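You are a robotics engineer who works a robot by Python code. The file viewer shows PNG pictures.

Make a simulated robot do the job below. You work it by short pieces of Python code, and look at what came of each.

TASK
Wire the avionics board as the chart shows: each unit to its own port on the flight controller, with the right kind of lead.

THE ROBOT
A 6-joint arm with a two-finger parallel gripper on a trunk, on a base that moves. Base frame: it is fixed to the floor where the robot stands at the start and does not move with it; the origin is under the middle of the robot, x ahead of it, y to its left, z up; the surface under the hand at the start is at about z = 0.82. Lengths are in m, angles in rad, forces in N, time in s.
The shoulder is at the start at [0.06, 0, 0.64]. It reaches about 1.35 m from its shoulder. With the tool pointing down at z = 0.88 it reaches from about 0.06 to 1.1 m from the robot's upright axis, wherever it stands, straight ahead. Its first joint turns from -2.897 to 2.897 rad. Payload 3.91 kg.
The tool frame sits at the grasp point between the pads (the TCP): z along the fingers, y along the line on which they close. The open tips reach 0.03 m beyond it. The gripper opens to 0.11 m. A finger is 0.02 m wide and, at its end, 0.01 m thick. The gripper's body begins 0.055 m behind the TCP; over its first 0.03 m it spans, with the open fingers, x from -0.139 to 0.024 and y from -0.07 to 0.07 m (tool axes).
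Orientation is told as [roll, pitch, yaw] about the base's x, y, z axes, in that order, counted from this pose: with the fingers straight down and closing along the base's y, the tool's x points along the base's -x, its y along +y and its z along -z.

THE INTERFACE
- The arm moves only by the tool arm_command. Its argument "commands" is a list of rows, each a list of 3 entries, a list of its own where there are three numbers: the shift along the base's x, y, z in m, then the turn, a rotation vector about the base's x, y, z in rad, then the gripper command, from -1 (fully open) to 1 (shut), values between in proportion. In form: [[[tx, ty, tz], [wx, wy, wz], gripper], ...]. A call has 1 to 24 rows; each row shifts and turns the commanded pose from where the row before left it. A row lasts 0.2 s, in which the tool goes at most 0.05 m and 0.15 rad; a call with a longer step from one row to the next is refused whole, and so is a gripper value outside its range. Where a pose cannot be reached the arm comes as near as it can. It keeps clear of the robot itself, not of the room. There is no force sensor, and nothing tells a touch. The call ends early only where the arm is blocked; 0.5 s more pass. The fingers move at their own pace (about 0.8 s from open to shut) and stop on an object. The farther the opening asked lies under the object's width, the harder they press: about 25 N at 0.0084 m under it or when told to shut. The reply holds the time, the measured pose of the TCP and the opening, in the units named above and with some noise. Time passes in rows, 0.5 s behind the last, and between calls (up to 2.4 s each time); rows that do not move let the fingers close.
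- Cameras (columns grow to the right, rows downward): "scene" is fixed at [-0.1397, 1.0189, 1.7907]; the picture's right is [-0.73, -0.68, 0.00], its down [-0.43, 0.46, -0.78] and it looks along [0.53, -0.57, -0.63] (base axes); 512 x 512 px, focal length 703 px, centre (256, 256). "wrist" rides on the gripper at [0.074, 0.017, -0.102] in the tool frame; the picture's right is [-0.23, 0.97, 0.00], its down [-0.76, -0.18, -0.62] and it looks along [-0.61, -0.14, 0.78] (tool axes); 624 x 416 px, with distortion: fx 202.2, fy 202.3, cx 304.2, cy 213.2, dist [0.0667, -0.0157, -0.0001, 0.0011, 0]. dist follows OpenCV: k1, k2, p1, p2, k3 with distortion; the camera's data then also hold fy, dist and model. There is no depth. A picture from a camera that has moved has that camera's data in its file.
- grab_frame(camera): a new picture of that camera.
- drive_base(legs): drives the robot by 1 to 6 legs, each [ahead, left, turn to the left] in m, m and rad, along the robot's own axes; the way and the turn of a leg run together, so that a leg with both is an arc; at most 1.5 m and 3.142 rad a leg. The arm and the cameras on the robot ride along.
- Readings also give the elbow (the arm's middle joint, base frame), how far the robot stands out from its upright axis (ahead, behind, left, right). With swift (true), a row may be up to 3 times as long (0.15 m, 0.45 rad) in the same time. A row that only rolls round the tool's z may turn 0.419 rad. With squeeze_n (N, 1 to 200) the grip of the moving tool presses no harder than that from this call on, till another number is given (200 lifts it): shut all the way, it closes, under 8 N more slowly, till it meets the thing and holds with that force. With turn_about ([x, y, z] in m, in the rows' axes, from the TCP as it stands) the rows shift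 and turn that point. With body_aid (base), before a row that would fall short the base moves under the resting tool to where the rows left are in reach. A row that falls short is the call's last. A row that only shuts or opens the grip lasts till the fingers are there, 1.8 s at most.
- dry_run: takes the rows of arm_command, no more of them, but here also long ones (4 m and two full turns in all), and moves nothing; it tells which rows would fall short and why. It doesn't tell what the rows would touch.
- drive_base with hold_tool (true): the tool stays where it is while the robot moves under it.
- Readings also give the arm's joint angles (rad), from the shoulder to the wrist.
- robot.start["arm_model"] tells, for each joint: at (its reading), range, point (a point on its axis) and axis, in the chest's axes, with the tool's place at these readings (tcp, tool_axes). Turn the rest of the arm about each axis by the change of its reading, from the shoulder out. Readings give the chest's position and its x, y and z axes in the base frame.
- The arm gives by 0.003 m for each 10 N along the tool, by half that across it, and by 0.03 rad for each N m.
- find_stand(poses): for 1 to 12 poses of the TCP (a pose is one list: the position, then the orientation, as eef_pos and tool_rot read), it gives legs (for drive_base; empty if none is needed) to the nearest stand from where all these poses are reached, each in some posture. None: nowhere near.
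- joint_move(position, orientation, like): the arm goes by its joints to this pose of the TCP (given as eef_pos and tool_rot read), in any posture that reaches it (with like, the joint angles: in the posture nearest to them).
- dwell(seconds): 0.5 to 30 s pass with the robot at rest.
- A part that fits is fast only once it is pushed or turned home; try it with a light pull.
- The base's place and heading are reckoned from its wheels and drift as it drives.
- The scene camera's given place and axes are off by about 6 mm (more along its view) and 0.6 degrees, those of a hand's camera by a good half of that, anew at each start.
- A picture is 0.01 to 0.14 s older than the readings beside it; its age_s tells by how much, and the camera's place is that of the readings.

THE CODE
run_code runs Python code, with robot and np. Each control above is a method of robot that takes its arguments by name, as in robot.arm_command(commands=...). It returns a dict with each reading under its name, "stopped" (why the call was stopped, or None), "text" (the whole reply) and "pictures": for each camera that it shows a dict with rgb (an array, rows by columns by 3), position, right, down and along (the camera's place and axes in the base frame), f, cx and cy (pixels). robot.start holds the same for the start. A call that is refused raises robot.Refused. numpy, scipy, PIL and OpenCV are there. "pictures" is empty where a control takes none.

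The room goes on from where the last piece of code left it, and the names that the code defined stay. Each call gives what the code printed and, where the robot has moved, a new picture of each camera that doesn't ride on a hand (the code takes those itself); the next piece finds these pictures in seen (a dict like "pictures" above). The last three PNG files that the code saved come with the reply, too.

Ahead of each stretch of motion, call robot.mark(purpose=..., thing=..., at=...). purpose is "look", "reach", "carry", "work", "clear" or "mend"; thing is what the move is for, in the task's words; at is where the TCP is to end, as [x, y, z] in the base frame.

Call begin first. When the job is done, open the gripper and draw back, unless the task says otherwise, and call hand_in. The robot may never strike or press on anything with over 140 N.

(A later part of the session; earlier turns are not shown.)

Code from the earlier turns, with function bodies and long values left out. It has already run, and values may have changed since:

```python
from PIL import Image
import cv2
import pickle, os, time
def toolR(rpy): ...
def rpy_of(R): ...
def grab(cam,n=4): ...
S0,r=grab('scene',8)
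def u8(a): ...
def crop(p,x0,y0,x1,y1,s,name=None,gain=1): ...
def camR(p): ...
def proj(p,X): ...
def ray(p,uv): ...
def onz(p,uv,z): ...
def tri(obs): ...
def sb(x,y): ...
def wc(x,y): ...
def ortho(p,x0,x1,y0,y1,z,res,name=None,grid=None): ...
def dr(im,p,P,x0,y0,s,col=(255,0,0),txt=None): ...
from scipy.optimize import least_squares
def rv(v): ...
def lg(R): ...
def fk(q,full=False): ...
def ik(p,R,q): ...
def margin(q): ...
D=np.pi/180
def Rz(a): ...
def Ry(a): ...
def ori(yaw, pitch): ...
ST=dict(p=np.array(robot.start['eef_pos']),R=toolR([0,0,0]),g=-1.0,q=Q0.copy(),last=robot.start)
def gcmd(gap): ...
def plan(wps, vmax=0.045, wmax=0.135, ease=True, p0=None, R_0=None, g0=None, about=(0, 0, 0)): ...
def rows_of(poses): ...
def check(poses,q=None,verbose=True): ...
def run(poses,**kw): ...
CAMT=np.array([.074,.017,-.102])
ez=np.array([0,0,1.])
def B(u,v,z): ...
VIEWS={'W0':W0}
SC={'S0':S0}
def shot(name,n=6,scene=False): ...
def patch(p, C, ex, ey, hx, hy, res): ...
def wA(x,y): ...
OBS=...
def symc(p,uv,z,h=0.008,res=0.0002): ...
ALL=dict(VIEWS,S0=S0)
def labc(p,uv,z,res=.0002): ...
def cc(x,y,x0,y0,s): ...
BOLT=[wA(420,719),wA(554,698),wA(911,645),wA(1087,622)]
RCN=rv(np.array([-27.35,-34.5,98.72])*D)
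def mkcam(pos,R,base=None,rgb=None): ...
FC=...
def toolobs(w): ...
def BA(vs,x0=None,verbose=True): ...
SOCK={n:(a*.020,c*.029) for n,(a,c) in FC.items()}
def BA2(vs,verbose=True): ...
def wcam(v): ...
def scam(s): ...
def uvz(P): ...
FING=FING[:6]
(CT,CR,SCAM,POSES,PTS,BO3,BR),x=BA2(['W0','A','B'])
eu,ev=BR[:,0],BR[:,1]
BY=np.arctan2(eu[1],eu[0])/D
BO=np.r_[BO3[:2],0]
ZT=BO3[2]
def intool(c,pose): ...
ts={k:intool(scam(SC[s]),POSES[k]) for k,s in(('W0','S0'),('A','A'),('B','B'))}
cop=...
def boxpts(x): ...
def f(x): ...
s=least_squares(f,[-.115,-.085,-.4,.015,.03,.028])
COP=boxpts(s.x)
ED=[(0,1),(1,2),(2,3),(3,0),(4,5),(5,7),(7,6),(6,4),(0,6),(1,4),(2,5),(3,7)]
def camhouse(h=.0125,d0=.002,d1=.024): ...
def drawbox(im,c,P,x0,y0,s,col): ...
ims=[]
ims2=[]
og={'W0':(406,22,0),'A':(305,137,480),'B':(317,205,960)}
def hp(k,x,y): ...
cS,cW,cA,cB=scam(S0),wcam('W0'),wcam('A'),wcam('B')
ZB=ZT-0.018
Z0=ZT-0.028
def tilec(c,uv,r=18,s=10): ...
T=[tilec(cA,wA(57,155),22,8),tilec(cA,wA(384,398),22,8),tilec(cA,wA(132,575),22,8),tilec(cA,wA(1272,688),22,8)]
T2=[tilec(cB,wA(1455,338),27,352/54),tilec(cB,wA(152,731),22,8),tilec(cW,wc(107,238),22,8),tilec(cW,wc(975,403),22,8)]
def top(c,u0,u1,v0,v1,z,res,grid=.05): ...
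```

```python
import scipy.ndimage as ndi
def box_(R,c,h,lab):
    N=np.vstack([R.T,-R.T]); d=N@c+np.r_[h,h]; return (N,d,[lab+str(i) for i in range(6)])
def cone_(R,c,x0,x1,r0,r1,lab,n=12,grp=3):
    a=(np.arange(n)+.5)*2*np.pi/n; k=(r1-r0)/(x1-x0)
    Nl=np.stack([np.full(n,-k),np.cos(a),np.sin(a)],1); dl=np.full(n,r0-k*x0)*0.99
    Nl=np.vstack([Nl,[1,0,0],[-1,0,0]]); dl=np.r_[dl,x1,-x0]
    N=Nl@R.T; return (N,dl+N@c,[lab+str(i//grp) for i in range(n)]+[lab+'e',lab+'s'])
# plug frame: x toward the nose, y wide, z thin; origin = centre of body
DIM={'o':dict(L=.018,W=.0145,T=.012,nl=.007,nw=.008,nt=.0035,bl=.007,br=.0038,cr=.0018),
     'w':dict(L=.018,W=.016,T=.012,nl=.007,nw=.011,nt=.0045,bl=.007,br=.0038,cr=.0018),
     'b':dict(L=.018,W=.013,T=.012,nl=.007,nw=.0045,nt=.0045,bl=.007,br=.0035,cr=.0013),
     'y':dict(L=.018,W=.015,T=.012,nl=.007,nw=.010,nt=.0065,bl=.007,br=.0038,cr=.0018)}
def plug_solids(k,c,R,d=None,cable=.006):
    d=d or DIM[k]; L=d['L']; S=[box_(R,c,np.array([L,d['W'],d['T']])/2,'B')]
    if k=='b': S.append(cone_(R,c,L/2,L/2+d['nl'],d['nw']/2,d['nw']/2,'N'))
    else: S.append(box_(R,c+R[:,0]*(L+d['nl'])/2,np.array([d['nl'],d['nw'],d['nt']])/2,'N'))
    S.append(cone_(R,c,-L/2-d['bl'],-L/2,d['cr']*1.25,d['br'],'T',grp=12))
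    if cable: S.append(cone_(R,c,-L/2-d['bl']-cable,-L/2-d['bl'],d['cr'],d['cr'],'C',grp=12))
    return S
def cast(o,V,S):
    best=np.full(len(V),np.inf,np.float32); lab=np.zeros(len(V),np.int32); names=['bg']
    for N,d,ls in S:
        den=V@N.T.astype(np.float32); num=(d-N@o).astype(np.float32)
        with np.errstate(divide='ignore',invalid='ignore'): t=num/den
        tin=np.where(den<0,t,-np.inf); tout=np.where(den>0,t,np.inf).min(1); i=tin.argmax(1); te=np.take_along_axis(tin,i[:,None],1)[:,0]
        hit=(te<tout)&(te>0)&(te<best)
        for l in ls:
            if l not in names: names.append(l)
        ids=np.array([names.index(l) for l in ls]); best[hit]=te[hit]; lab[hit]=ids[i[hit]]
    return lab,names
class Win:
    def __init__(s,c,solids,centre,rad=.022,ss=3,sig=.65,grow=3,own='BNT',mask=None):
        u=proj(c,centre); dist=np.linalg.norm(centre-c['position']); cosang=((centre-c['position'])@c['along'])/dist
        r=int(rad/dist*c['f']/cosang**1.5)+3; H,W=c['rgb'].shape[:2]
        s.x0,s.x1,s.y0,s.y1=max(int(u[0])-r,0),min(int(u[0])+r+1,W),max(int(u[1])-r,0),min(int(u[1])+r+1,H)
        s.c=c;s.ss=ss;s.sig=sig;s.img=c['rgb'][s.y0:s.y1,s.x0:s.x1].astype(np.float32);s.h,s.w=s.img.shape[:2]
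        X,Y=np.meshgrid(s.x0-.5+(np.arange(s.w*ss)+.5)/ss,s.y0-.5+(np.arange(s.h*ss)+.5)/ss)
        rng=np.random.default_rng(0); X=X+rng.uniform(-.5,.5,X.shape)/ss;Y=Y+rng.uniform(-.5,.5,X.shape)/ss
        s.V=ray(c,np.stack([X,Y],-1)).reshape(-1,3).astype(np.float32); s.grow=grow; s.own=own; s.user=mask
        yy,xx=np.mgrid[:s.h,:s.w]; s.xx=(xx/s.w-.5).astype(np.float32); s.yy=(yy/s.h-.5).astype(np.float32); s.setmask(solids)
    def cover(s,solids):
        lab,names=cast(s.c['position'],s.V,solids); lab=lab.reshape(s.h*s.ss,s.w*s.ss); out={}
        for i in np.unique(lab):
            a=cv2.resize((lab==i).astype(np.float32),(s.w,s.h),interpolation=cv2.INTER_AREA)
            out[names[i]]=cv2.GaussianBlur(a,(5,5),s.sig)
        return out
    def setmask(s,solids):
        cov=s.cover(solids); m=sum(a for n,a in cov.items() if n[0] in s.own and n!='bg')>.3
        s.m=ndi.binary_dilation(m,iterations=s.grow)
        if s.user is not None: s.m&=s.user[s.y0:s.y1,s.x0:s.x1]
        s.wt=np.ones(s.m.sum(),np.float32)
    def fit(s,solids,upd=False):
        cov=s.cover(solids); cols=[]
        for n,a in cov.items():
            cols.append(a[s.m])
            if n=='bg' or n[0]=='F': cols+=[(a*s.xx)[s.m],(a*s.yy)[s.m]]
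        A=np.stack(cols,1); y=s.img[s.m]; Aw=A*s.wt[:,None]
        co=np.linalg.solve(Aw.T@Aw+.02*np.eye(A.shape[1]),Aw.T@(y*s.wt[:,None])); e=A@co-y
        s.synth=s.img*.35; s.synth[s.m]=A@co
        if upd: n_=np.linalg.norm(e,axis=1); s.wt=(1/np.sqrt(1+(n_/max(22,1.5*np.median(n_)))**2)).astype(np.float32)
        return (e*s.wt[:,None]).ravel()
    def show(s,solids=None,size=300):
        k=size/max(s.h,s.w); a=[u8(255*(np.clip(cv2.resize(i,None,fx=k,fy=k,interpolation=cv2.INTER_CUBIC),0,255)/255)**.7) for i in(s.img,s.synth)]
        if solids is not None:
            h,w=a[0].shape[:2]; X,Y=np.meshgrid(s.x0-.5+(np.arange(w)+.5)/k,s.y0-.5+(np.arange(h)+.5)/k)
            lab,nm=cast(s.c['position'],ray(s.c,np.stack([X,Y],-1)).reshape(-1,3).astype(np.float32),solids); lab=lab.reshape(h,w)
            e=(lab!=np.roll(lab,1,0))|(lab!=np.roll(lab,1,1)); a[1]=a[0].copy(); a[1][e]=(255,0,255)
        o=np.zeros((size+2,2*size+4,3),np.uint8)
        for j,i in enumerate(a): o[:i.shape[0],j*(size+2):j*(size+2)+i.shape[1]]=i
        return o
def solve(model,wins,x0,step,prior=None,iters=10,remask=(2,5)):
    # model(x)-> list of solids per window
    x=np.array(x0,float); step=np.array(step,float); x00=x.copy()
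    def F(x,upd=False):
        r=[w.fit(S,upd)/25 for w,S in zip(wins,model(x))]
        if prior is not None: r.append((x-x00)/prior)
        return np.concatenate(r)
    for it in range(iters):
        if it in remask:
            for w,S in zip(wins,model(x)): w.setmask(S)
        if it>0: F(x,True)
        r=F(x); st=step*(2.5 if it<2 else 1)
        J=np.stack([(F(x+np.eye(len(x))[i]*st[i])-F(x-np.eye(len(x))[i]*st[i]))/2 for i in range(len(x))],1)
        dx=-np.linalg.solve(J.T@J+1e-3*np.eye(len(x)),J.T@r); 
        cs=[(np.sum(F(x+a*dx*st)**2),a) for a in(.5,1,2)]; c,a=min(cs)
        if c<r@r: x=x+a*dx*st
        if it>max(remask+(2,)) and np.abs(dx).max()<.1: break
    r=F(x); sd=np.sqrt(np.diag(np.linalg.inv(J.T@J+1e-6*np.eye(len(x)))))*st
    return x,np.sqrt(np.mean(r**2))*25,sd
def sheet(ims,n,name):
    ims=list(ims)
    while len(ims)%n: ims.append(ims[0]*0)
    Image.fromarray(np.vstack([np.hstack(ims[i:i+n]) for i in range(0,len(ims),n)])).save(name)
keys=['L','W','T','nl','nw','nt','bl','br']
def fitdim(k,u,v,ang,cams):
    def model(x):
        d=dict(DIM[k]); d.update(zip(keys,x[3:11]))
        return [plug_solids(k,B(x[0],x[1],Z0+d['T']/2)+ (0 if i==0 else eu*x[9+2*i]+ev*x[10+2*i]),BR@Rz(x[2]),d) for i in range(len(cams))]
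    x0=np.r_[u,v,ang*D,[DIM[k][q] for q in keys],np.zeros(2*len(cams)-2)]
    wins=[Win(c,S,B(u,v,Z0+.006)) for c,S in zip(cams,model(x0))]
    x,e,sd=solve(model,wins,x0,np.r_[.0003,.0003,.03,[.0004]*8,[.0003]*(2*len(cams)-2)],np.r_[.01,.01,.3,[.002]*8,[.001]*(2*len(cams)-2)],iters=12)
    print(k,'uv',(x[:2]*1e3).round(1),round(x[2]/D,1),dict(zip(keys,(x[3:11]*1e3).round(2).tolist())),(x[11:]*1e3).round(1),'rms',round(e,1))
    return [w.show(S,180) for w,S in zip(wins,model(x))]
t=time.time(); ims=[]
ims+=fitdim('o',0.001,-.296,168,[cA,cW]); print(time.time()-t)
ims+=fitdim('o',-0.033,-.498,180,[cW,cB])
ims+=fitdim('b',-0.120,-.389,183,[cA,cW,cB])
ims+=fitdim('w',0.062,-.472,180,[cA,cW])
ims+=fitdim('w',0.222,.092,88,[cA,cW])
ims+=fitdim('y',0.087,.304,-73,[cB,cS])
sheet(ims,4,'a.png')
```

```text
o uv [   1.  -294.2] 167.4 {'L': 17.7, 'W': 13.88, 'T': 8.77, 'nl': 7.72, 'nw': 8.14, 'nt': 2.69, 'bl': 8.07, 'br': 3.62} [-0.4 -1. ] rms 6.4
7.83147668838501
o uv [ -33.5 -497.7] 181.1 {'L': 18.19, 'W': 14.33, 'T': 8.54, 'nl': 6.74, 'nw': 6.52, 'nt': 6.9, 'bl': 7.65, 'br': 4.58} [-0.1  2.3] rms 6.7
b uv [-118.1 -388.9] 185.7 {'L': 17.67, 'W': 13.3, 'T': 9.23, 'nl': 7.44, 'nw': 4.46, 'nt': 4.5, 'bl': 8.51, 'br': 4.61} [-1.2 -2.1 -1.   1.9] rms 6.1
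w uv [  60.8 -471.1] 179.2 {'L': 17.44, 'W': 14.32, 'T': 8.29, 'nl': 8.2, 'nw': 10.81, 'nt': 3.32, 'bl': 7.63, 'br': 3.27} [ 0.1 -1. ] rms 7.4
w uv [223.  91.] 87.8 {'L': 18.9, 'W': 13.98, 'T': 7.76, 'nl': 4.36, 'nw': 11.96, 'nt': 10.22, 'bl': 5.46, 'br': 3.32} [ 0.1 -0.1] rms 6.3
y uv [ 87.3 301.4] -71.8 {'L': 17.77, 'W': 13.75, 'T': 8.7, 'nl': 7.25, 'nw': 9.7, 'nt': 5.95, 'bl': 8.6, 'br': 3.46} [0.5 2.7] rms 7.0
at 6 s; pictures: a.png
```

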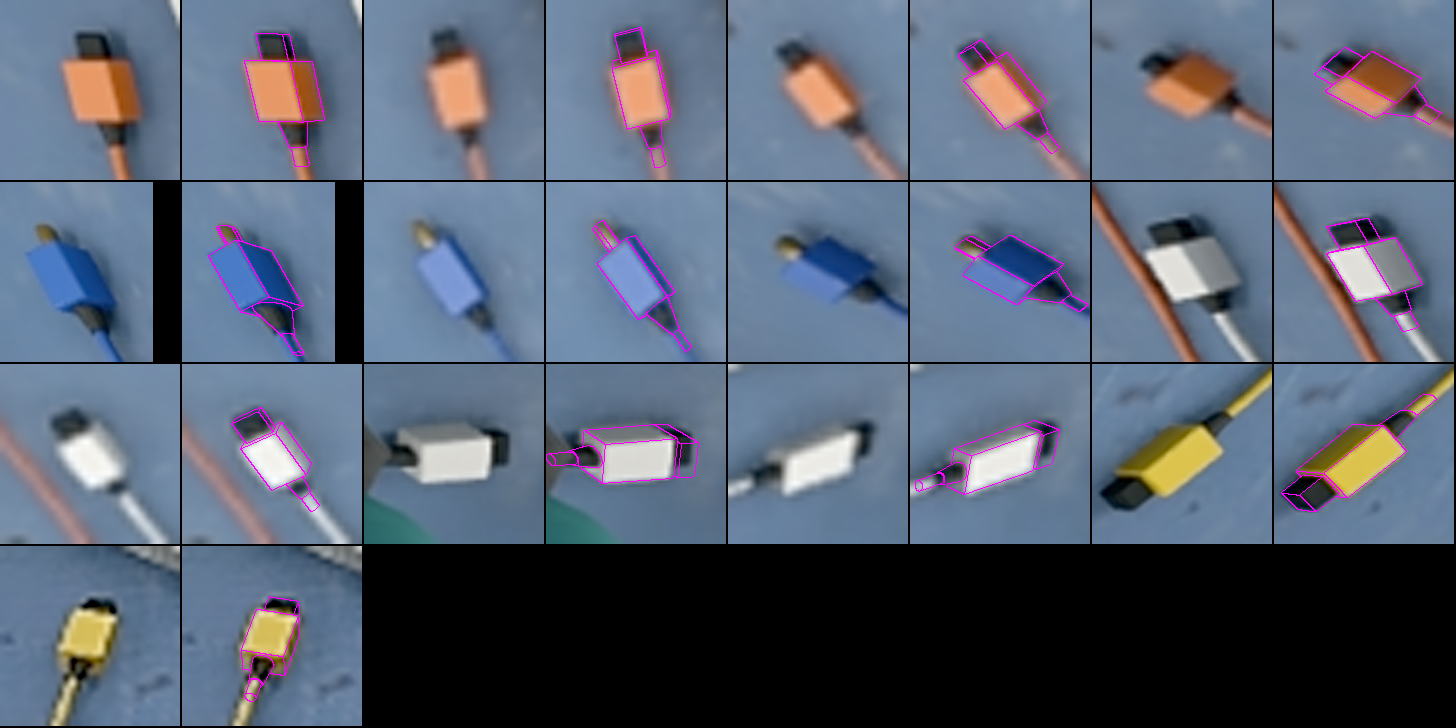

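```python
for k,(nw,nt,cr) in dict(o=(.008,.003,.0017),w=(.011,.004,.0016),b=(.0045,.0045,.0013),y=(.010,.006,.0018)).items():
    DIM[k]=dict(L=.018,W=.014,T=.009,nl=.007,nw=nw,nt=nt,bl=.008,br=.0036,cr=cr)
def onv(c,uv,v):
    d=ray(c,uv); t=(v-(c['position']-BO)@ev)/(d@ev); return uvz(c['position']+t*d)
print('chart top',onv(cS,cc(572,55,0,150,5),.135),'bottom',onv(cS,cc(934,690,0,150,5),.135))
ct=onv(cS,cc(572,55,0,150,5),.135); CH_SL=(ct[2]-Z0)/(ct[0]-.229); CH_TOP=ct[2]; print(np.arctan(CH_SL)/D)
UN={'FC':(0,0,.041,.079),'bESC':(.095,.163,.018,.031),'rESC':(.095,-.163,.018,.031),'gESC':(-.095,.163,.018,.031),'oESC':(-.095,-.163,.018,.031),
'camera':(.125,.054,.019,.037),'video':(.125,-.054,.019,.037),'compass':(0,-.199,.019,.037),'receiver':(0,.199,.019,.037),'modem':(-.125,.064,.019,.037),'power':(-.125,-.028,.021,.039)}
PLUGGED={}
def height(P,skip=(),m=0.001):
    q=uvz(P);u,v=q[...,0],q[...,1]; h=np.where((u>-.222-m),Z0,0.0)
    h=np.where((abs(u)<.174+m)&(abs(v)<.26+m),ZB,h)
    for n,(a,b,ha,hb) in UN.items(): h=np.where((abs(u-a)<ha+m)&(abs(v-b)<hb+m),ZT,h)
    for a in(-1,1):
        for b in(-1,1): h=np.where(np.hypot(u-a*.137,v-b*.222)<.018+m,ZT+.009,h)
    for n in PLUGGED:
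        if n in skip: continue
        a,b=SOCK[n]; h=np.where((abs(u-a)<.0045+m)&(abs(v-b)<.007+m),ZT+.018,h); h=np.where(np.hypot(u-a,v-b)<.003+m,ZT+.030,h)
    h=np.where((v>.135-.004)&(v<.565)&(u>.226)&(u<.43),np.maximum(h,np.minimum(Z0+(u-.226)*CH_SL,CH_TOP)),h)
    h=np.where((u>.48)&(v>-.12)&(v<.4),np.maximum(h,Z0+np.clip((u-.48)*3,0,.3)),h)
    h=np.where((abs(v)>.62)|(u>.465),np.maximum(h,Z0+.004),h)
    return h
def hexa(C,n=5):
    # C: 8 corners as [2][2][2]
    C=np.array(C,float).reshape(2,2,2,3); t=np.linspace(0,1,n); W=np.stack([1-t,t],1)
    P=np.einsum('ia,jb,kc,abcd->ijkd',W,W,W,C); m=np.ones((n,n,n),bool); m[1:-1,1:-1,1:-1]=False; return P[m]
def abox(x0,x1,y0,y1,z0,z1,n=5): return hexa([[x,y,z] for x in(x0,x1) for y in(y0,y1) for z in(z0,z1)],n)
HAND={'bracket':np.vstack([hexa([[-.139,-.048,-.065],[-.124,-.035,-.121],[-.139,.048,-.065],[-.124,.035,-.121],[-.109,-.048,-.056],[-.100,-.035,-.113],[-.109,.048,-.056],[-.100,.035,-.113]],11),[[-.134,0,-.058],[-.122,.012,-.055],[-.122,-.012,-.055],[-.111,0,-.052]]]),
'housing':np.array([CT+CR@q for q in abox(-.0115,.0115,-.0115,.0115,-.019,.001)]),
'body':abox(-.024,.024,-.07,.07,-.105,-.055,15),
'wrist':np.array([[.047*np.cos(a),.047*np.sin(a),z] for a in np.arange(16)*np.pi/8 for z in(-.12,-.15)]+[[.05*np.cos(a),y,-.205+.05*np.sin(a)] for a in np.arange(16)*np.pi/8 for y in(-.055,0,.055)])}
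def fingers(gap):
    return np.vstack([np.vstack([abox(-.0095,.0095,s*gap/2,s*(gap/2+.0095),.007,.03,7),abox(-.0105,.0105,s*gap/2,s*(gap/2+.015),-.055,.007,9)]) for s in(-1,1)])
def clear(p,R,gap,skip=()):
    out={}
    for n,Q in list(HAND.items())+[('fingers',fingers(gap))]:
        P=p+Q@R.T; out[n]=round(float((P[:,2]-height(P,skip)).min()*1e3),1)
    return out
def clear_path(poses,skip=(),gapmin=0):
    o={};pp,RR=ST['p'],ST['R']
    for p,R,g in poses:
        for f in(.33,.67,1):
            c=clear(pp+f*(p-pp),rv(f*lg(R@RR.T))@RR,max((1-g)*.055,gapmin),skip)
            for k,v in c.items(): o[k]=min(o.get(k,1e9),v)
        pp,RR=p,R
    return o
def bori(yaw,pitch): return ori(BY+yaw,pitch)
def pickpose(c,Rp,a,side='B',lift=.0009,back=None,hh=.0045):
    # c,Rp: plug centre and frame; a: tilt; side B: camera low, A: bracket low
    n=Rp[:,0].copy(); n[2]=0; n/=np.linalg.norm(n); yaw=np.arctan2(n[1],n[0])/D
    R=ori(yaw,-a) if side=='B' else ori(yaw+180,a); s=1 if side=='B' else -1
    if back is None: back=.019*np.cos(a*D)+.0018-.009
    apex=c-n*back; apex[2]=c[2]-hh+lift
    return apex-R@np.array([s*.0095,0,.03]),R
def flatplug(u,v,ang,z=None): return B(u,v,(Z0 if z is None else z)+.0045),Rz((BY+ang)*D)
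c,Rp=flatplug(.0873,.302,-72); pp,RP=pickpose(c,Rp,55); print(pp,rpy_of(RP),clear(pp,RP,.026)); print(HAND['housing'][:,0].max())
q,e=ik(pp,RP,ST['q']); print(q,e,margin(q))
Rh=ori(BY-72,-30); ph=c+ez*.065-Rp[:,0]*.01-Rh@[0,0,.026]
ps=plan([(ph,Rh,gcmd(.028))]); check(ps); print(clear_path(ps)); print(robot.dry_run(commands=rows_of(ps+plan([(pp,RP,None)],p0=ph,R_0=Rh)))['text'])
```

```text
chart top [0.3811 0.135  1.0798] bottom [0.2316 0.135  0.8196]
59.629298517679956
[0.5311 0.4482 0.8462] [-0.     -0.9599 -1.0391] {'bracket': 146.6, 'housing': 7.6, 'body': 37.7, 'wrist': 56.2, 'fingers': 0.8}
0.10107083343972163
[-0.9938  0.2834  1.8087 -0.8235  1.602   2.2523] 1.48087659717e-07 0.4051209696986282
rows 10 limit margin 0.51 maxstep 0.18 err 0.0000 min|q5| 1.34 q [-0.91  0.17  1.72 -0.49  1.48  2.05]
{'bracket': 125.0, 'housing': 131.5, 'body': 126.3, 'wrist': 172.4, 'fingers': 43.9}
every row is in reach
at 6 s; pictures: scene
```

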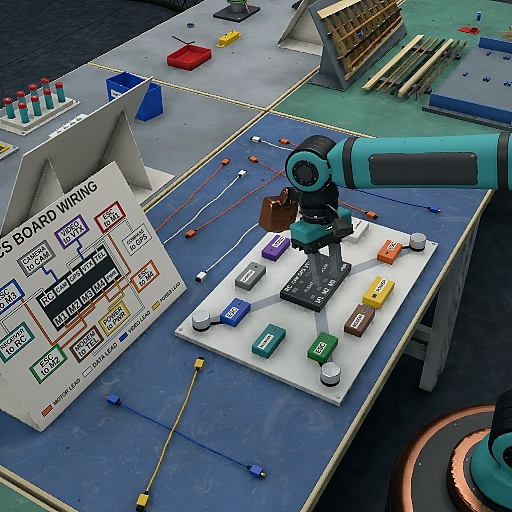

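```python
def estpose(w):
    p1,R1,p2,R2=toolobs(w); return p1*.35+p2*.65, rv(.3*lg(R2@R1.T))@R1
def cam_of(w,pose=None):
    p,R=pose if pose is not None else w['pose']; return mkcam(p+R@CT,R@CR,rgb=w['rgb'])
def look(name,n=5,scene=True):
    w=shot(name,n,scene); w['pose']=estpose(w); ALL[name]=w
    p1,R1,p2,R2=toolobs(w); print(name,'cam-read mm',((p1-p2)*1e3).round(1),(lg(R1@R2.T)/D).round(2),'est-cmd',((w['pose'][0]-ST['p'])*1e3).round(1),(lg(w['pose'][1]@ST['R'].T)/D).round(2))
    return w
ST['p'],ST['R']=POSES['B'][0].copy(),POSES['B'][1].copy()
robot.mark(purpose='reach',thing='yellow power lead, first plug',at=pp.tolist())
run(plan([(ph,Rh,gcmd(.028))]))
w=look('y1h')
crop(w,0,0,624,416,2.2,'a.png');crop(SC['y1h'],80,200,330,450,5,'b.png');
```

```text
t 8.1 pos [0.5336, 0.4483, 0.9118] dp mm [ 2.5 -0.  -0.5] dr deg [-0.07 -0.16 -0.16] gap 0.0294 stopped None
y1h cam-read mm [-0.5  0.4  0.1] [ 0.01 -0.11 -0.08] est-cmd [ 2.4  0.1 -0.5] [-0.06 -0.23 -0.22]
at 8 s; pictures: scene, a.png, b.png
```

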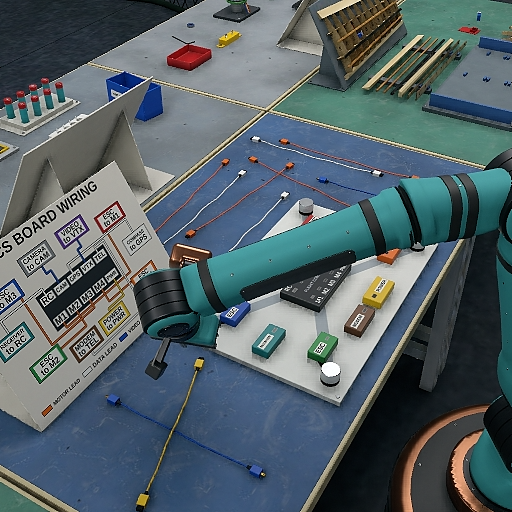

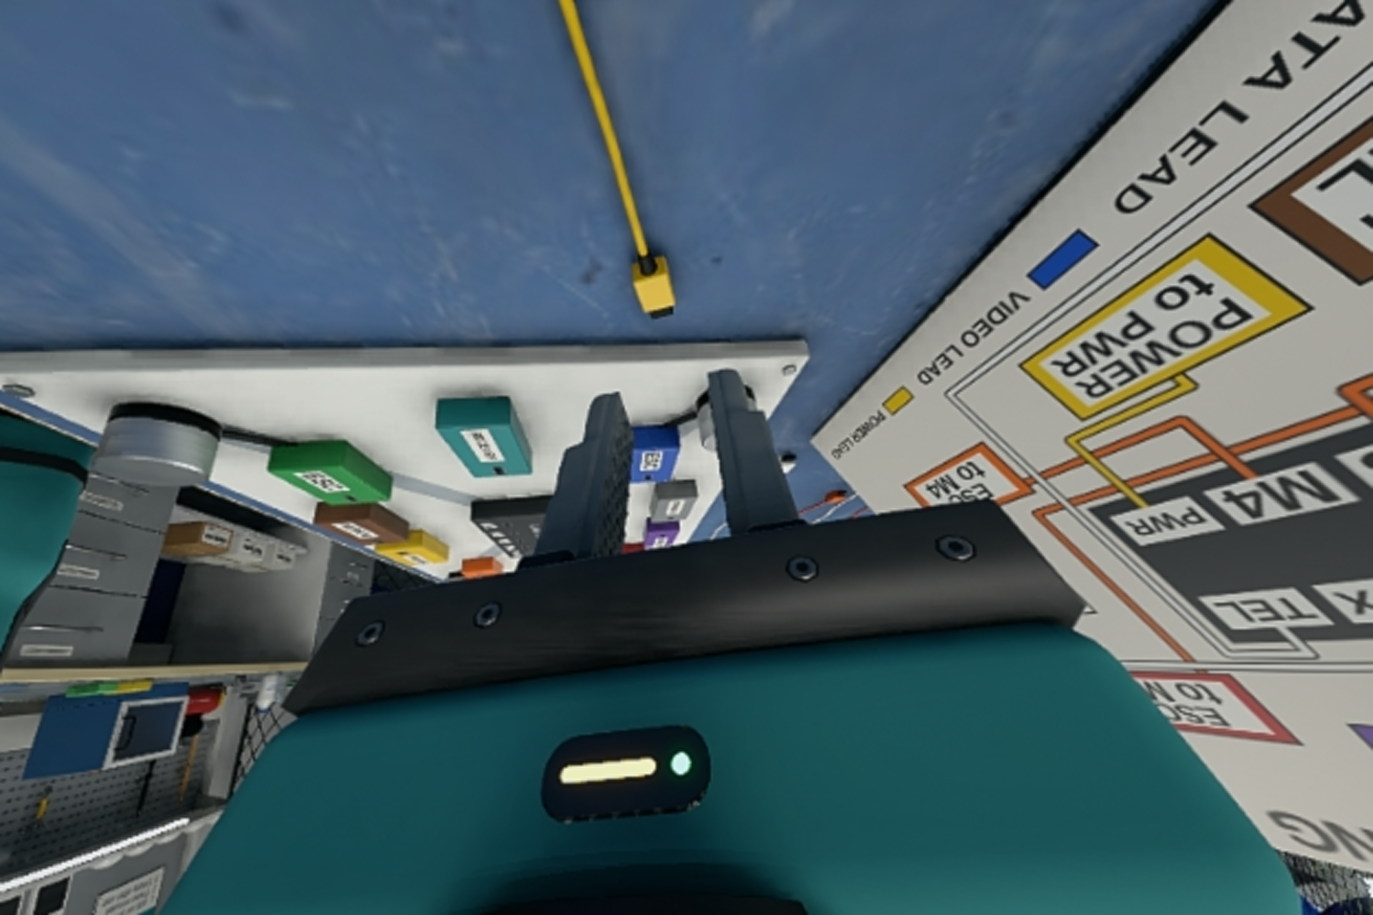

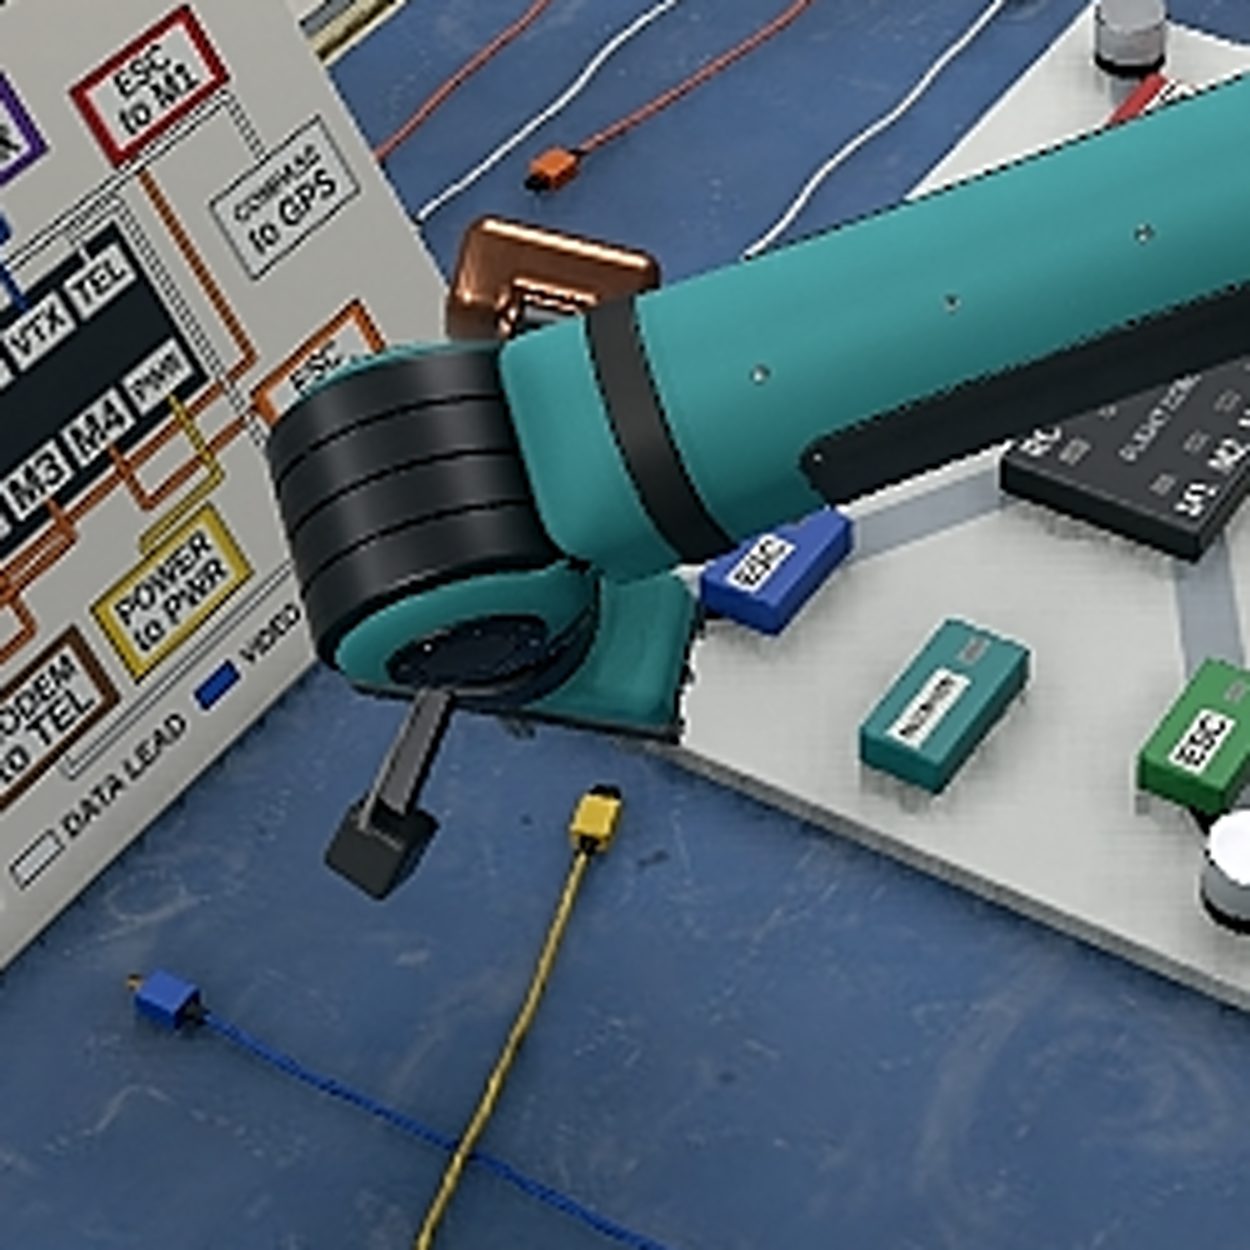

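```python
for v in POSES: VIEWS[v]['pose']=POSES[v]
REF={}; RES=.00025
def addref(n,v,u,vv,hu,hv,z=None):
    C=B(u,vv,ZT if z is None else z); REF[n]=dict(uv=(u,vv),dz=0 if z is None else z-ZT,h=(hu,hv),im=patch(cam_of(VIEWS[v]),C,-ev,-eu,hv,hu,RES),src=v)
LAB={'LbESC':(.095,.177),'LgESC':(-.095,.177),'LoESC':(-.095,-.177),'LrESC':(.095,-.177),'Lcamera':(.125,.067),'Lvideo':(.125,-.067),'Lmodem':(-.125,.077),'Lpower':(-.125,-.0422),'Lreceiver':(0,.212),'Lcompass':(0,-.212)}
src={'LbESC':'B','LgESC':'B','LoESC':'A','LrESC':'W0','Lcamera':'A','Lvideo':'W0','Lmodem':'B','Lpower':'B','Lreceiver':'B','Lcompass':'A'}
for n,(u,v) in LAB.items(): addref(n,src[n],u,v,.010,.0165 if 'ESC' in n else .0205)
for n,(a,c_) in FC.items(): addref('T'+n,'A',a*.0325,c_*.029,.006,.013)
for i,v in enumerate((-.028,0,.028)): addref('TF%d'%i,'A',0,v,.006,.014)
def sub(s,j,i):
    di=.5*(s[j,i-1]-s[j,i+1])/(s[j,i-1]-2*s[j,i]+s[j,i+1]); dj=.5*(s[j-1,i]-s[j+1,i])/(s[j-1,i]-2*s[j,i]+s[j+1,i]); return j+dj,i+di
def hand_solids(p,R,gap):
    S=[box_(R,p+R@[0,0,-.085],np.array([.0235,.072,.0225]),'H')]
    for s in(-1,1):
        S+=[box_(R,p+R@[0,s*(gap/2+.0005+.0048),.018],np.array([.0092,.0048,.012]),'F%d'%s),box_(R,p+R@[0,s*(gap/2+.0005+.0072),-.028],np.array([.0102,.0072,.035]),'G%d'%s)]
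    return S
def visible(w,c,P,gap=None):
    uv=proj(c,P); ok=(uv[:,0]>2)&(uv[:,0]<621)&(uv[:,1]>2)&(uv[:,1]<413); d=P-c['position']; dn=d/np.linalg.norm(d,axis=1)[:,None]
    ok&=dn@c['along']>.45
    p,R=w['pose']; S=hand_solids(p,R,w['gap'] if gap is None else gap)
    for n in PLUGGED: S.append(box_(BR,B(*SOCK[n],ZT+.01),np.array([.005,.0075,.01]),'P'))
    lab,_=cast(c['position'],dn.astype(np.float32),S); return ok&(lab==0)
def matchall(w,c,srch=.004,minel=14):
    out={}; m=int(round(srch/RES))
    for n,r in REF.items():
        C=B(*r['uv'],ZT+r['dz']); hu,hv=r['h']; d=C-c['position']; el=np.arcsin(-d[2]/np.linalg.norm(d))/D
        if el<minel or np.linalg.norm(d)>.5: continue
        if not visible(w,c,np.array([C+a*hu*eu+b*hv*ev for a in(-1,0,1) for b in(-1,-.5,0,.5,1)])).all(): continue
        im=patch(c,C,-ev,-eu,(r['im'].shape[1]//2+m)*RES,(r['im'].shape[0]//2+m)*RES,RES)
        s=cv2.matchTemplate(im,r['im'],cv2.TM_CCOEFF_NORMED); j,i=np.unravel_index(s.argmax(),s.shape)
        if min(i,j)==0 or max(i,j)>=2*m or s[j,i]<.7: continue
        jj,ii=sub(s,j,i); out[n]=(proj(c,C-ev*(ii-m)*RES-eu*(jj-m)*RES),C,float(s[j,i]))
    for n,(u,v) in SOCK.items():
        C=B(u,v,ZT); d=C-c['position']; el=np.arcsin(-d[2]/np.linalg.norm(d))/D
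        if n in PLUGGED or el<22 or np.linalg.norm(d)>.45: continue
        if not visible(w,c,np.array([C+a*.007*eu+b*.009*ev for a in(-1,0,1) for b in(-1,0,1)])).all(): continue
        try: uv,im=symc(c,proj(c,C),ZT,.0055 if n in('CAM','VTX','camera','video') else .0072)
        except Exception: continue
        t=im[12:-12,12:-12]; t=t-t.mean((0,1)); q=float((t*t[::-1,::-1]).sum()/(t*t).sum())
        if q>.8: out[n]=(uv,C,q)
    return out
def register(name,verbose=True,sp=.0009,sr=.0015,keep=True):
    w=VIEWS[name]; p0,R_0=estpose(w); w['pose']=(p0,R_0)
    for it in range(2):
        M=matchall(w,cam_of(w),.005 if it==0 else .003)
        if not M: print('no features'); return None
        P=np.array([m[1] for m in M.values()]);U=np.array([m[0] for m in M.values()])
        def e(x): return proj(mkcam(p0+x[:3]+rv(x[3:])@R_0@CT,rv(x[3:])@R_0@CR),P)-U
        s=least_squares(lambda x:np.r_[e(x).ravel()/.13,x[:3]/sp,x[3:]/sr],np.zeros(6),x_scale=1e-3,loss='cauchy',f_scale=2)
        w['pose']=(p0+s.x[:3],rv(s.x[3:])@R_0)
    E=np.linalg.norm(e(s.x),axis=1); sd=np.sqrt(np.diag(np.linalg.inv(s.jac.T@s.jac)))
    if keep: OBS[name]={n:m[0] for (n,m),q in zip(M.items(),E) if q<.6}
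    if verbose: print('reg',name,'shift uvz mm',(BR.T@s.x[:3]*1e3).round(2),(s.x[3:]/D).round(2),'sd',(sd[:3]*1e3).round(2),'n',len(M),'med %.2f'%np.median(E),{n:round(float(q),1) for n,q in zip(M,E) if q>.35 or len(M)<6})
    return M
M=register('y1h')
def fitflat(k,u,v,ang,cams,z=None,fitz=False,extra=None,name='a.png'):
    z=Z0 if z is None else z
    def model(x):
        c,R=flatplug(x[0],x[1],x[2]/D,z+(x[3] if fitz else 0)); return [plug_solids(k,c,R)+(extra[i] if extra else []) for i in range(len(cams))]
    x0=np.r_[u,v,ang*D,[0] if fitz else []]; wins=[Win(c,S,B(u,v,z+.0045)) for c,S in zip(cams,model(x0))]
    x,e,sd=solve(model,wins,x0,[.0003,.0003,.03,.0003][:len(x0)],np.array([.01,.01,.4,.003][:len(x0)]))
    print('plug',k,(x[:2]*1e3).round(2),'ang %.1f'%(x[2]/D),(x[3:]*1e3).round(2),'rms %.1f'%e)
    if name: sheet([w.show(S,260) for w,S in zip(wins,model(x))],2,name)
    return x
cH=cam_of(VIEWS['y1h'])
for cs in([cB],[cH],[cS]): fitflat('y',.0873,.302,-72,cs,name=None)
x=fitflat('y',.0873,.302,-72,[cB,cH],fitz=True)
def w22(x,y): return cc(x,y,0,0,2.2)
for nm,o in {'spot2':[(cB,wA(1432,280)),(cH,w22(592,270)),(cS,sb(203,958))],'spot3':[(cB,wA(1478,376)),(cH,w22(716,259)),(cS,sb(78,918))],'corner top':[(cB,wA(1392,553)),(cH,w22(809,357)),(cS,sb(24,757))],'corner bot':[(cH,w22(806,340)),(cS,sb(27,775))]}.items():
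    X,e=tri(o); print(nm,uvz(X),e)
print(Z0,ZB,ZT)
```

```text
reg y1h shift uvz mm [-0.43  1.62 -1.24] [-0.04 -0.01 -0.08] sd [0.23 0.3  0.26] n 6 med 0.05 {}
plug y [ 87.18 301.08] ang -71.8 [] rms 6.7
plug y [ 88.46 304.47] ang -72.0 [] rms 7.0
plug y [ 87.44 304.21] ang -70.8 [] rms 8.4
plug y [ 88.64 302.56] ang -72.0 [-1.88] rms 6.8
spot2 [0.0636 0.3044 0.8183] [array([-0.7, -0.2]), array([-0.2,  1. ]), array([-0.5,  0.2])]
spot3 [0.1138 0.311  0.8189] [array([-0.4, -0.3]), array([-0.1,  0.7]), array([-0.3,  0.1])]
corner top [0.1728 0.26   0.8301] [array([0.2, 0.1]), array([-0.5, -0.4]), array([-0.1, -0.3])]
corner bot [0.1736 0.2594 0.8193] [array([-0.8, -0.1]), array([-0.4, -0.2])]
0.8203401854554764 0.8303401854554764 0.8483401854554764
at 8 s; pictures: a.png
```

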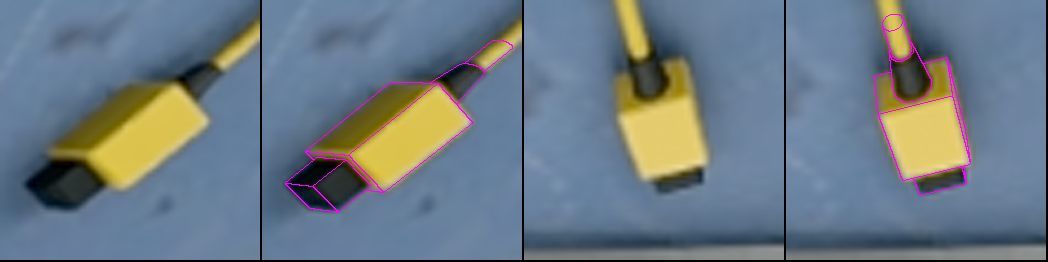

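```python
DZ0=-.030
def bpt(n):
    if n in SOCK: return np.r_[SOCK[n],0]
    if n in REF: return np.r_[REF[n]['uv'],REF[n]['dz']]
def BA3(vs,verbose=True):
    def unpack(x):
        he=x[:6];sc=x[6:12];b=x[12:18];i=26;poses={}
        for v in vs:
            p2,R2=TO[v][2:]; poses[v]=(p2+x[i:i+3],rv(x[i+3:i+6])@R2); i+=6
        Rb=rv([b[4],b[5],0])@Rz(12.4*D+b[3]); O=np.array([.5235,.115,.846])+b[:3]
        return CAMT+he[:3],rv(he[3:])@RCN,mkcam(S0['position']+sc[:3],rv(sc[3:])@camR(S0),S0),poses,O,Rb
    TO={v:toolobs(ALL[v]) for v in vs}
    PB={v:(np.array([bpt(n) for n in OBS[v]]),np.array(list(OBS[v].values()))) for v in vs+['S0']}
    def res(x,det=False):
        ct,cR,sc,poses,O,Rb=unpack(x);r=[];f=x[20:26];d={}
        r+=[x[:3]/.0035,x[3:6]/(.35*D),x[6:9]/.007,x[9:12]/(.6*D),x[16:18]/.0008,x[18:20]/.0004,[f[0]/.001,f[1]/.0005]]
        for v in vs:
            p,R=poses[v];p1,R1,p2,R2=TO[v]
            r+=[(p-p1)/.001,lg(R@R1.T)/.0012,(p-p2)/.0008,lg(R@R2.T)/.002]
            e=proj(mkcam(p+R@ct,R@cR),O+PB[v][0]@Rb.T)-PB[v][1]; r.append(e.ravel()/.11); d[v]=e
        e=proj(sc,O+PB['S0'][0]@Rb.T)-PB['S0'][1]; r.append(e.ravel()/.15); d['S0']=e
        c=mkcam(ct,cR); e=proj(c,np.array([[a*(.01+f[0]),y+np.sign(y)*x[18],.03+f[1]] for a,y,_ in FING]))-np.array([u for _,_,u in FING]); r.append(e.ravel()/.4); d['fing']=e
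        bx,bz,b1,b2=.024+f[2],-.066+f[3],.02+f[4],.045+f[5]
        e=proj(c,np.array([[bx,y,bz] for y in(-b2,-b1,b1,b2)]))-np.array(BOLT); r.append(e.ravel()/.3); d['bolt']=e; r.append([f[2]/.002])
        return d if det else np.concatenate([np.ravel(a) for a in r])
    s=least_squares(res,np.zeros(26+6*len(vs)),x_scale=1e-3,loss='soft_l1',f_scale=2); x=s.x
    sd=np.sqrt(np.diag(np.linalg.pinv(s.jac.T@s.jac)))
    if verbose:
        print('cost %.1f'%s.cost,'he',x[:3]*1e3,x[3:6]/D,'sd',sd[:3]*1e3,sd[3:6]/D);print('board',x[12:18]*1e3,sd[12:18]*1e3,'f',x[18]*1e3,x[20:26]*1e3)
        print({k:round(float(np.sqrt((e**2).mean())),2) for k,e in res(x,True).items()})
        for v,(p,R) in unpack(x)[3].items():
            p1,R1,p2,R2=TO[v]; print(v,'vs cam',((p-p1)*1e3).round(1),(lg(R@R1.T)/D).round(2),'vs read',((p-p2)*1e3).round(1),(lg(R@R2.T)/D).round(2))
    return unpack(x)
def calibrate(vs,verbose=True):
    global CT,CR,SCAM,BO3,BR,eu,ev,BY,BO,ZT,ZB,Z0
    CT,CR,SCAM,poses,BO3,BR=BA3(vs,verbose)
    eu,ev=BR[:,0],BR[:,1]; BY=np.arctan2(eu[1],eu[0])/D; BO=np.r_[BO3[:2],0]; ZT=BO3[2]; ZB=ZT-.018; Z0=ZT+DZ0
    for v in poses: VIEWS[v]['pose']=poses[v]
CAL=['W0','A','B','y1h']; calibrate(CAL); print(CT,BO3,BY)
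cB,cH,cS=cam_of(VIEWS['B']),cam_of(VIEWS['y1h']),scam(S0)
for cs in([cB],[cH],[cS]): fitflat('y',.088,.302,-72,cs,name=None)
x=fitflat('y',.0885,.302,-72,[cB,cH],fitz=True)
```

```text
cost 45.5 he [ 4.8817  0.4109 -4.1109] [-0.2547 -0.3257 -0.2059] sd [0.3944 0.2198 0.6829] [0.0431 0.0567 0.0629]
board [-0.9121 -0.2496  3.8313  0.9813 -0.068   0.1078] [0.4181 0.4112 0.7382 1.0886 0.6344 0.6946] f 0.9064153826622426 [-0.7498 -0.2241 -0.5928  1.9261  4.8817  0.508 ]
{'W0': 0.04, 'A': 0.08, 'B': 0.05, 'y1h': 0.07, 'S0': 0.14, 'fing': 0.28, 'bolt': 0.07}
W0 vs cam [-0.8 -0.2 -0.7] [ 0.03  0.05 -0.01] vs read [0.4 0.9 0.3] [ 0.01 -0.04 -0.01]
A vs cam [ 0.4 -0.1  0.4] [ 0.02 -0.01  0.01] vs read [ 0.1 -0.4  0.7] [-0.06 -0.09  0.03]
B vs cam [ 0.3 -0.6 -0.4] [0.08 0.03 0.03] vs read [ 0.1 -0.5  0.4] [-0.04 -0.05 -0.01]
y1h vs cam [-0.   0.2 -0.6] [-0.02  0.03 -0.03] vs read [-0.5  0.6 -0.5] [-0.01 -0.08 -0.11]
[ 0.0789  0.0174 -0.1061] [0.5226 0.1148 0.8498] 12.456222312037433
plug y [ 88.63 302.77] ang -71.5 [] rms 6.6
plug y [ 88.87 302.41] ang -71.6 [] rms 6.8
plug y [ 88.62 302.96] ang -71.0 [] rms 8.9
plug y [ 88.67 302.6 ] ang -71.9 [0.1] rms 6.8
at 8 s; pictures: a.png
```

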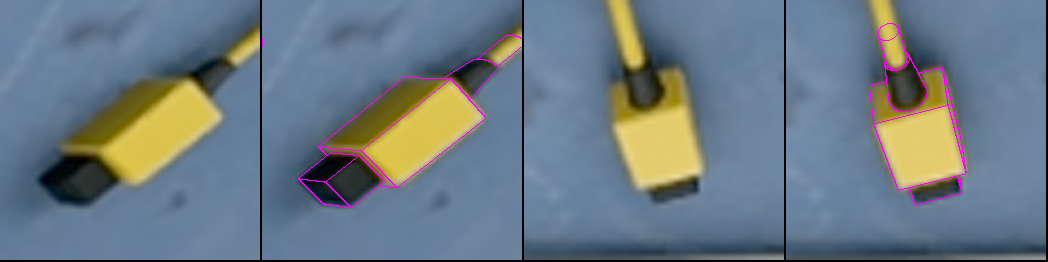

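```python
def rebase(name): ST['p'],ST['R']=VIEWS[name]['pose'][0].copy(),VIEWS[name]['pose'][1].copy()
c,Rp=flatplug(x[0],x[1],x[2]/D); PL=(c,Rp); pp,RP=pickpose(c,Rp,55)
rebase('y1h'); TIP=(0,0,.027)
ps=plan([(pp+ez*.004,RP,gcmd(.026))],about=TIP); check(ps); print(clear_path(ps))
run(ps); w=look('y1g'); M=register('y1g')
cG=cam_of(w); crop(w,220,110,400,250,7,'b.png',1.2); crop(SC['y1g'],100,270,270,420,7,'c.png',1.2)
x2=fitflat('y',x[0],x[1],x[2]/D,[cB,cH,cG],fitz=True,extra=[[],[],hand_solids(*w['pose'],w['gap'])])
```

```text
rows 5 limit margin 0.40 maxstep 0.09 err 0.0000 min|q5| 1.49 q [-0.99  0.28  1.8  -0.82  1.61  2.25]
{'bracket': 150.6, 'housing': 11.6, 'body': 41.8, 'wrist': 60.2, 'fingers': 4.9}
t 9.7 pos [0.5323, 0.4502, 0.8507] dp mm [0.  1.2 1. ] dr deg [ 0.13 -0.    0.05] gap 0.0253 stopped None
y1g cam-read mm [ 1.   0.2 -0.1] [0.05 0.15 0.15] est-cmd [0.3 1.3 1. ] [0.17 0.1  0.15]
no features
plug y [ 88.58 302.62] ang -71.2 [0.22] rms 8.6
at 10 s; pictures: scene, b.png, c.png, a.png
```

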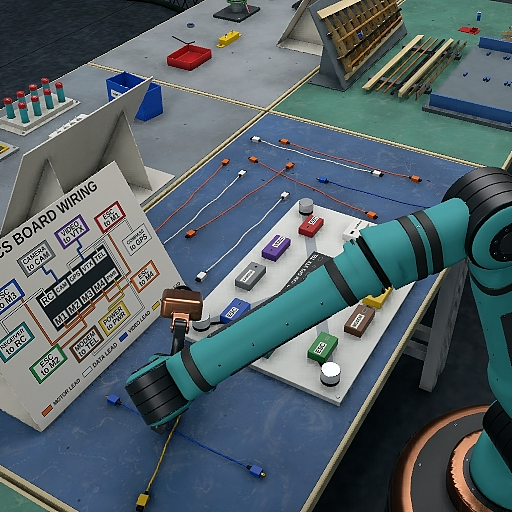

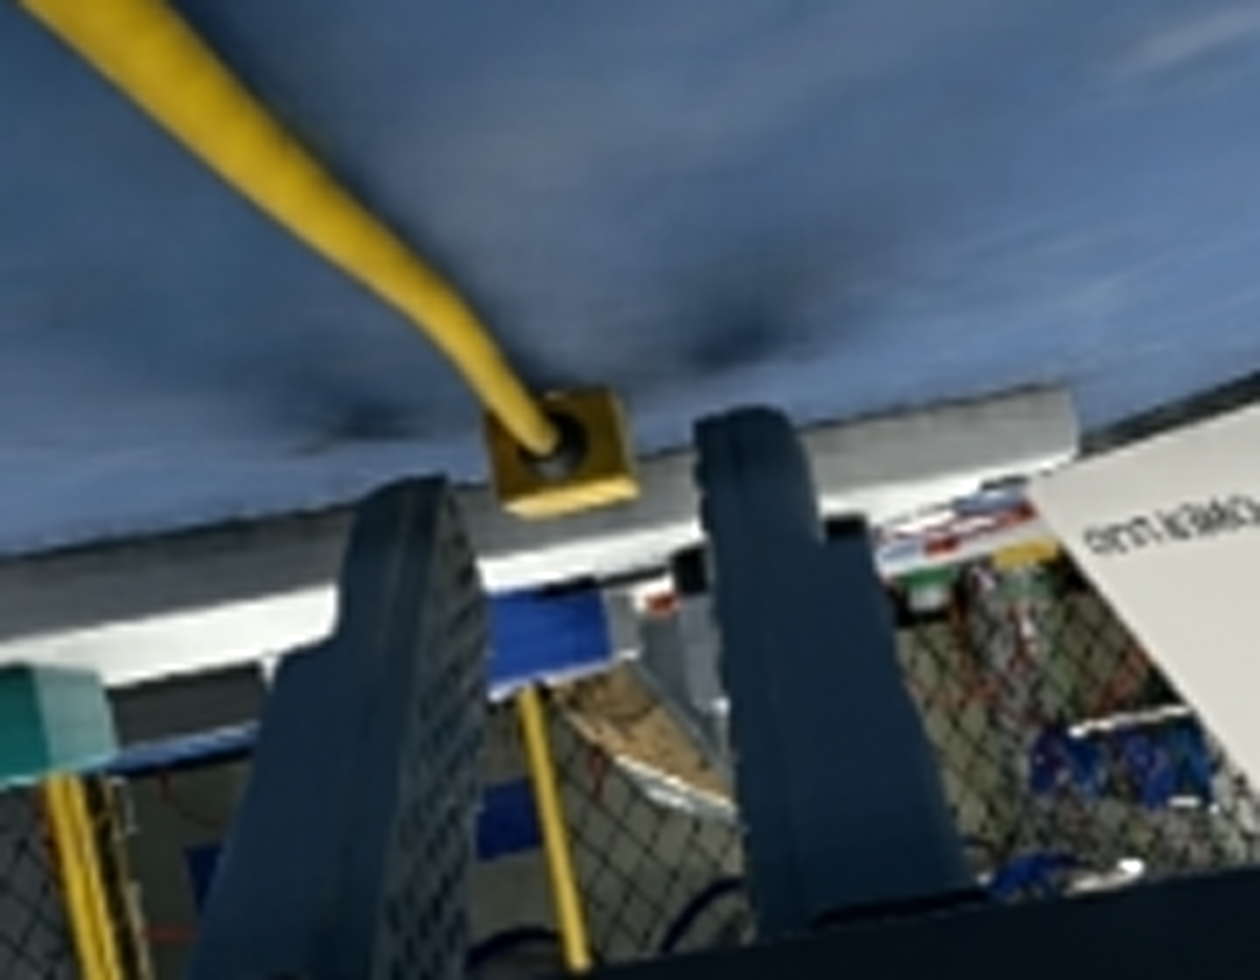

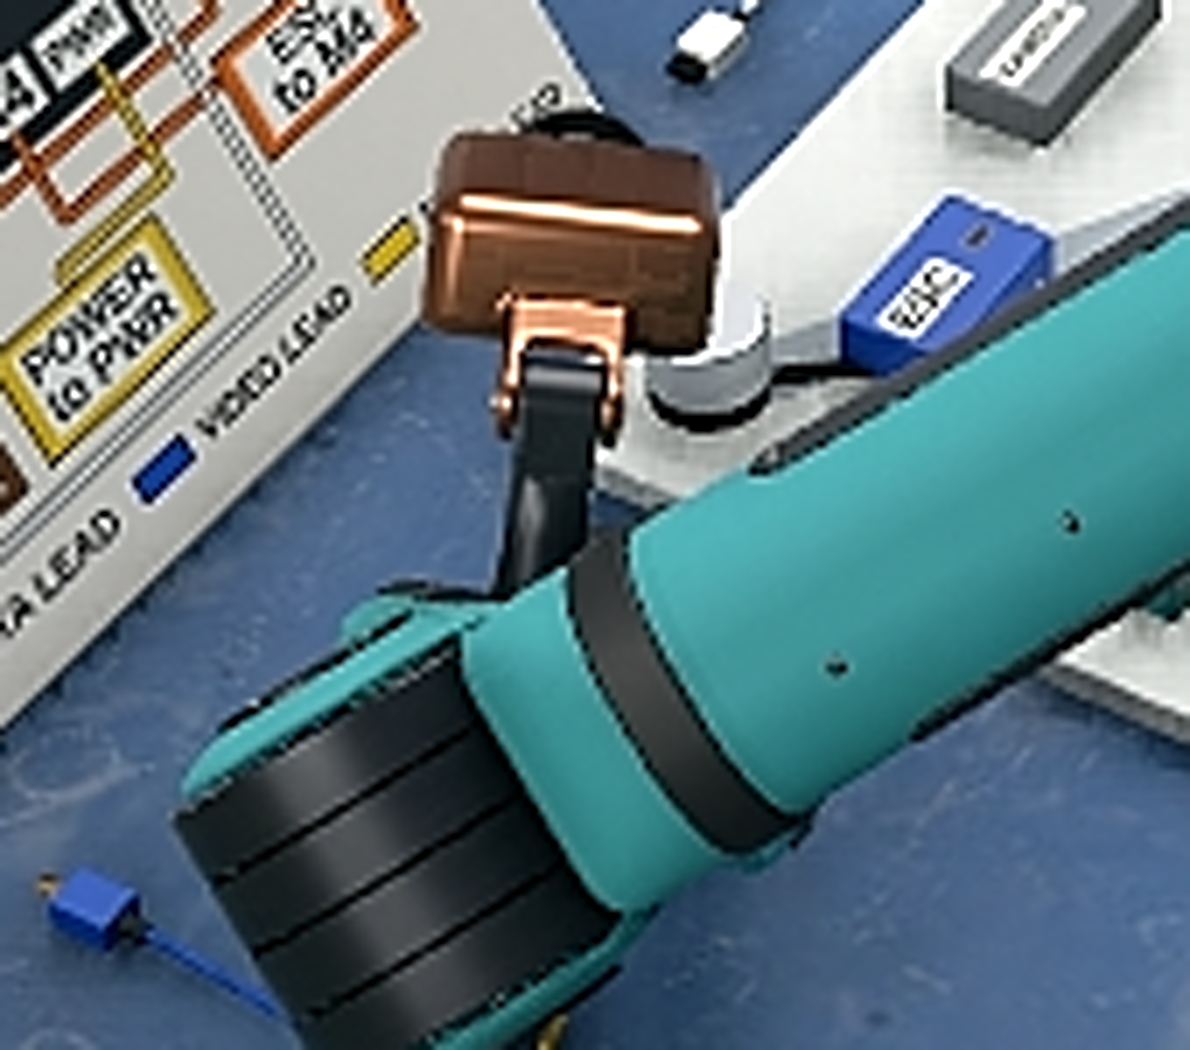

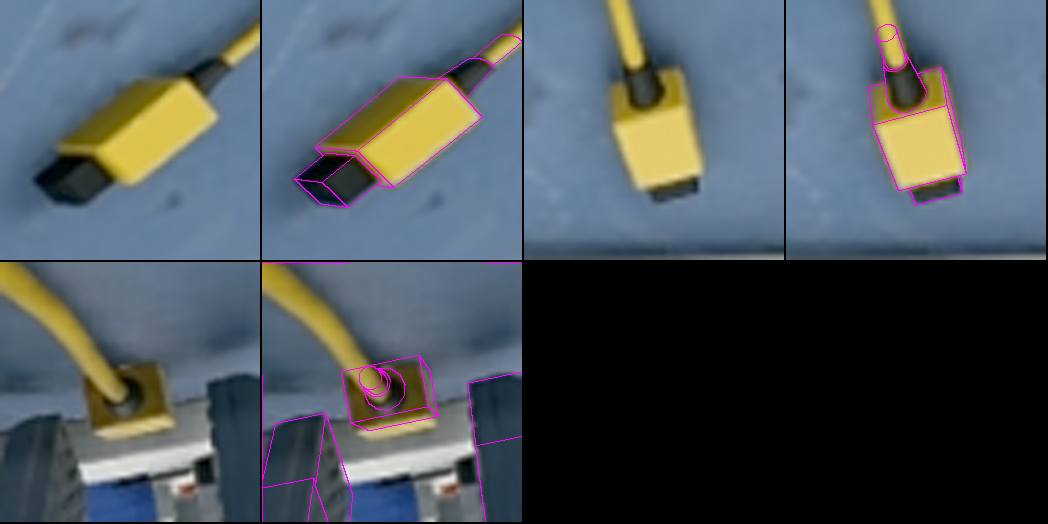

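```python
def toolcam(w): return mkcam(CT,CR,rgb=w['rgb'])
def fitrel(k,w,ct,Rt,pri=(.001,.003,.003,.02,.02,.02),name='a.png',cable=.004,gap=None,own='BNT',grow=3,verbose=True):
    # plug pose in the tool frame; shifts and turns along the plug's own axes
    c=toolcam(w); H=hand_solids(np.zeros(3),np.eye(3),w['gap'] if gap is None else gap)
    def pose(x): return ct+Rt@x[:3],Rt@rv(x[3:])
    def model(x): return [plug_solids(k,*pose(x),cable=cable)+H]
    win=Win(c,model(np.zeros(6))[0],ct,own=own,grow=grow,ss=4,rad=.019)
    x,e,sd=solve(model,[win],np.zeros(6),[.0006,.0002,.0002,.02,.02,.02],np.array(pri)/1.0,iters=9)
    if verbose: print('rel fit shift mm',(x[:3]*1e3).round(2),'deg',(x[3:]/D).round(1),'rms %.1f'%e,'sd',(sd[:3]*1e3).round(2),(sd[3:]/D).round(1))
    if name: sheet([win.show(model(x)[0],450)],1,name)
    return pose(x)
p,R=w['pose']; ct,Rt=R.T@(c-p),R.T@Rp
ct2,Rt2=fitrel('y',w,ct,Rt,pri=(.0002,.003,.003,.004,.002,.005))
tG=intool(scam(SC['y1g']),w['pose']); print(tG['position'])
def ony(c,uv,y):
    d=ray(c,uv); return c['position']+d*(y-c['position'][1])/d[1]
for a in[(575,112),(470,135),(700,160),(440,205),(718,230)]:
    d=ray(tG,cc(*a,100,270,7)); print(a,[(tG['position']+d*(x_-tG['position'][0])/d[0]).round(4) for x_ in(-.125,-.139)])
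```

```text
rel fit shift mm [ 0.1  -1.24 -0.13] deg [-0.   0.1  0.3] rms 12.9 sd [0.2  0.09 0.08] [0.2 0.1 0.2]
[-0.2893 -0.2879 -1.2094]
(575, 112) [array([-0.125 ,  0.0612,  0.0851]), array([-0.139 ,  0.0314, -0.0253])]
(470, 135) [array([-0.125 ,  0.0677,  0.009 ]), array([-0.139 ,  0.0374, -0.0948])]
(700, 160) [array([-0.125 ,  0.0099,  0.0228]), array([-0.139 , -0.0155, -0.0822])]
(440, 205) [array([-0.125 ,  0.036 , -0.1178]), array([-0.139 ,  0.0084, -0.2109])]
(718, 230) [array([-0.125 , -0.0248, -0.0952]), array([-0.139 , -0.0472, -0.1901])]
at 10 s; pictures: a.png
```

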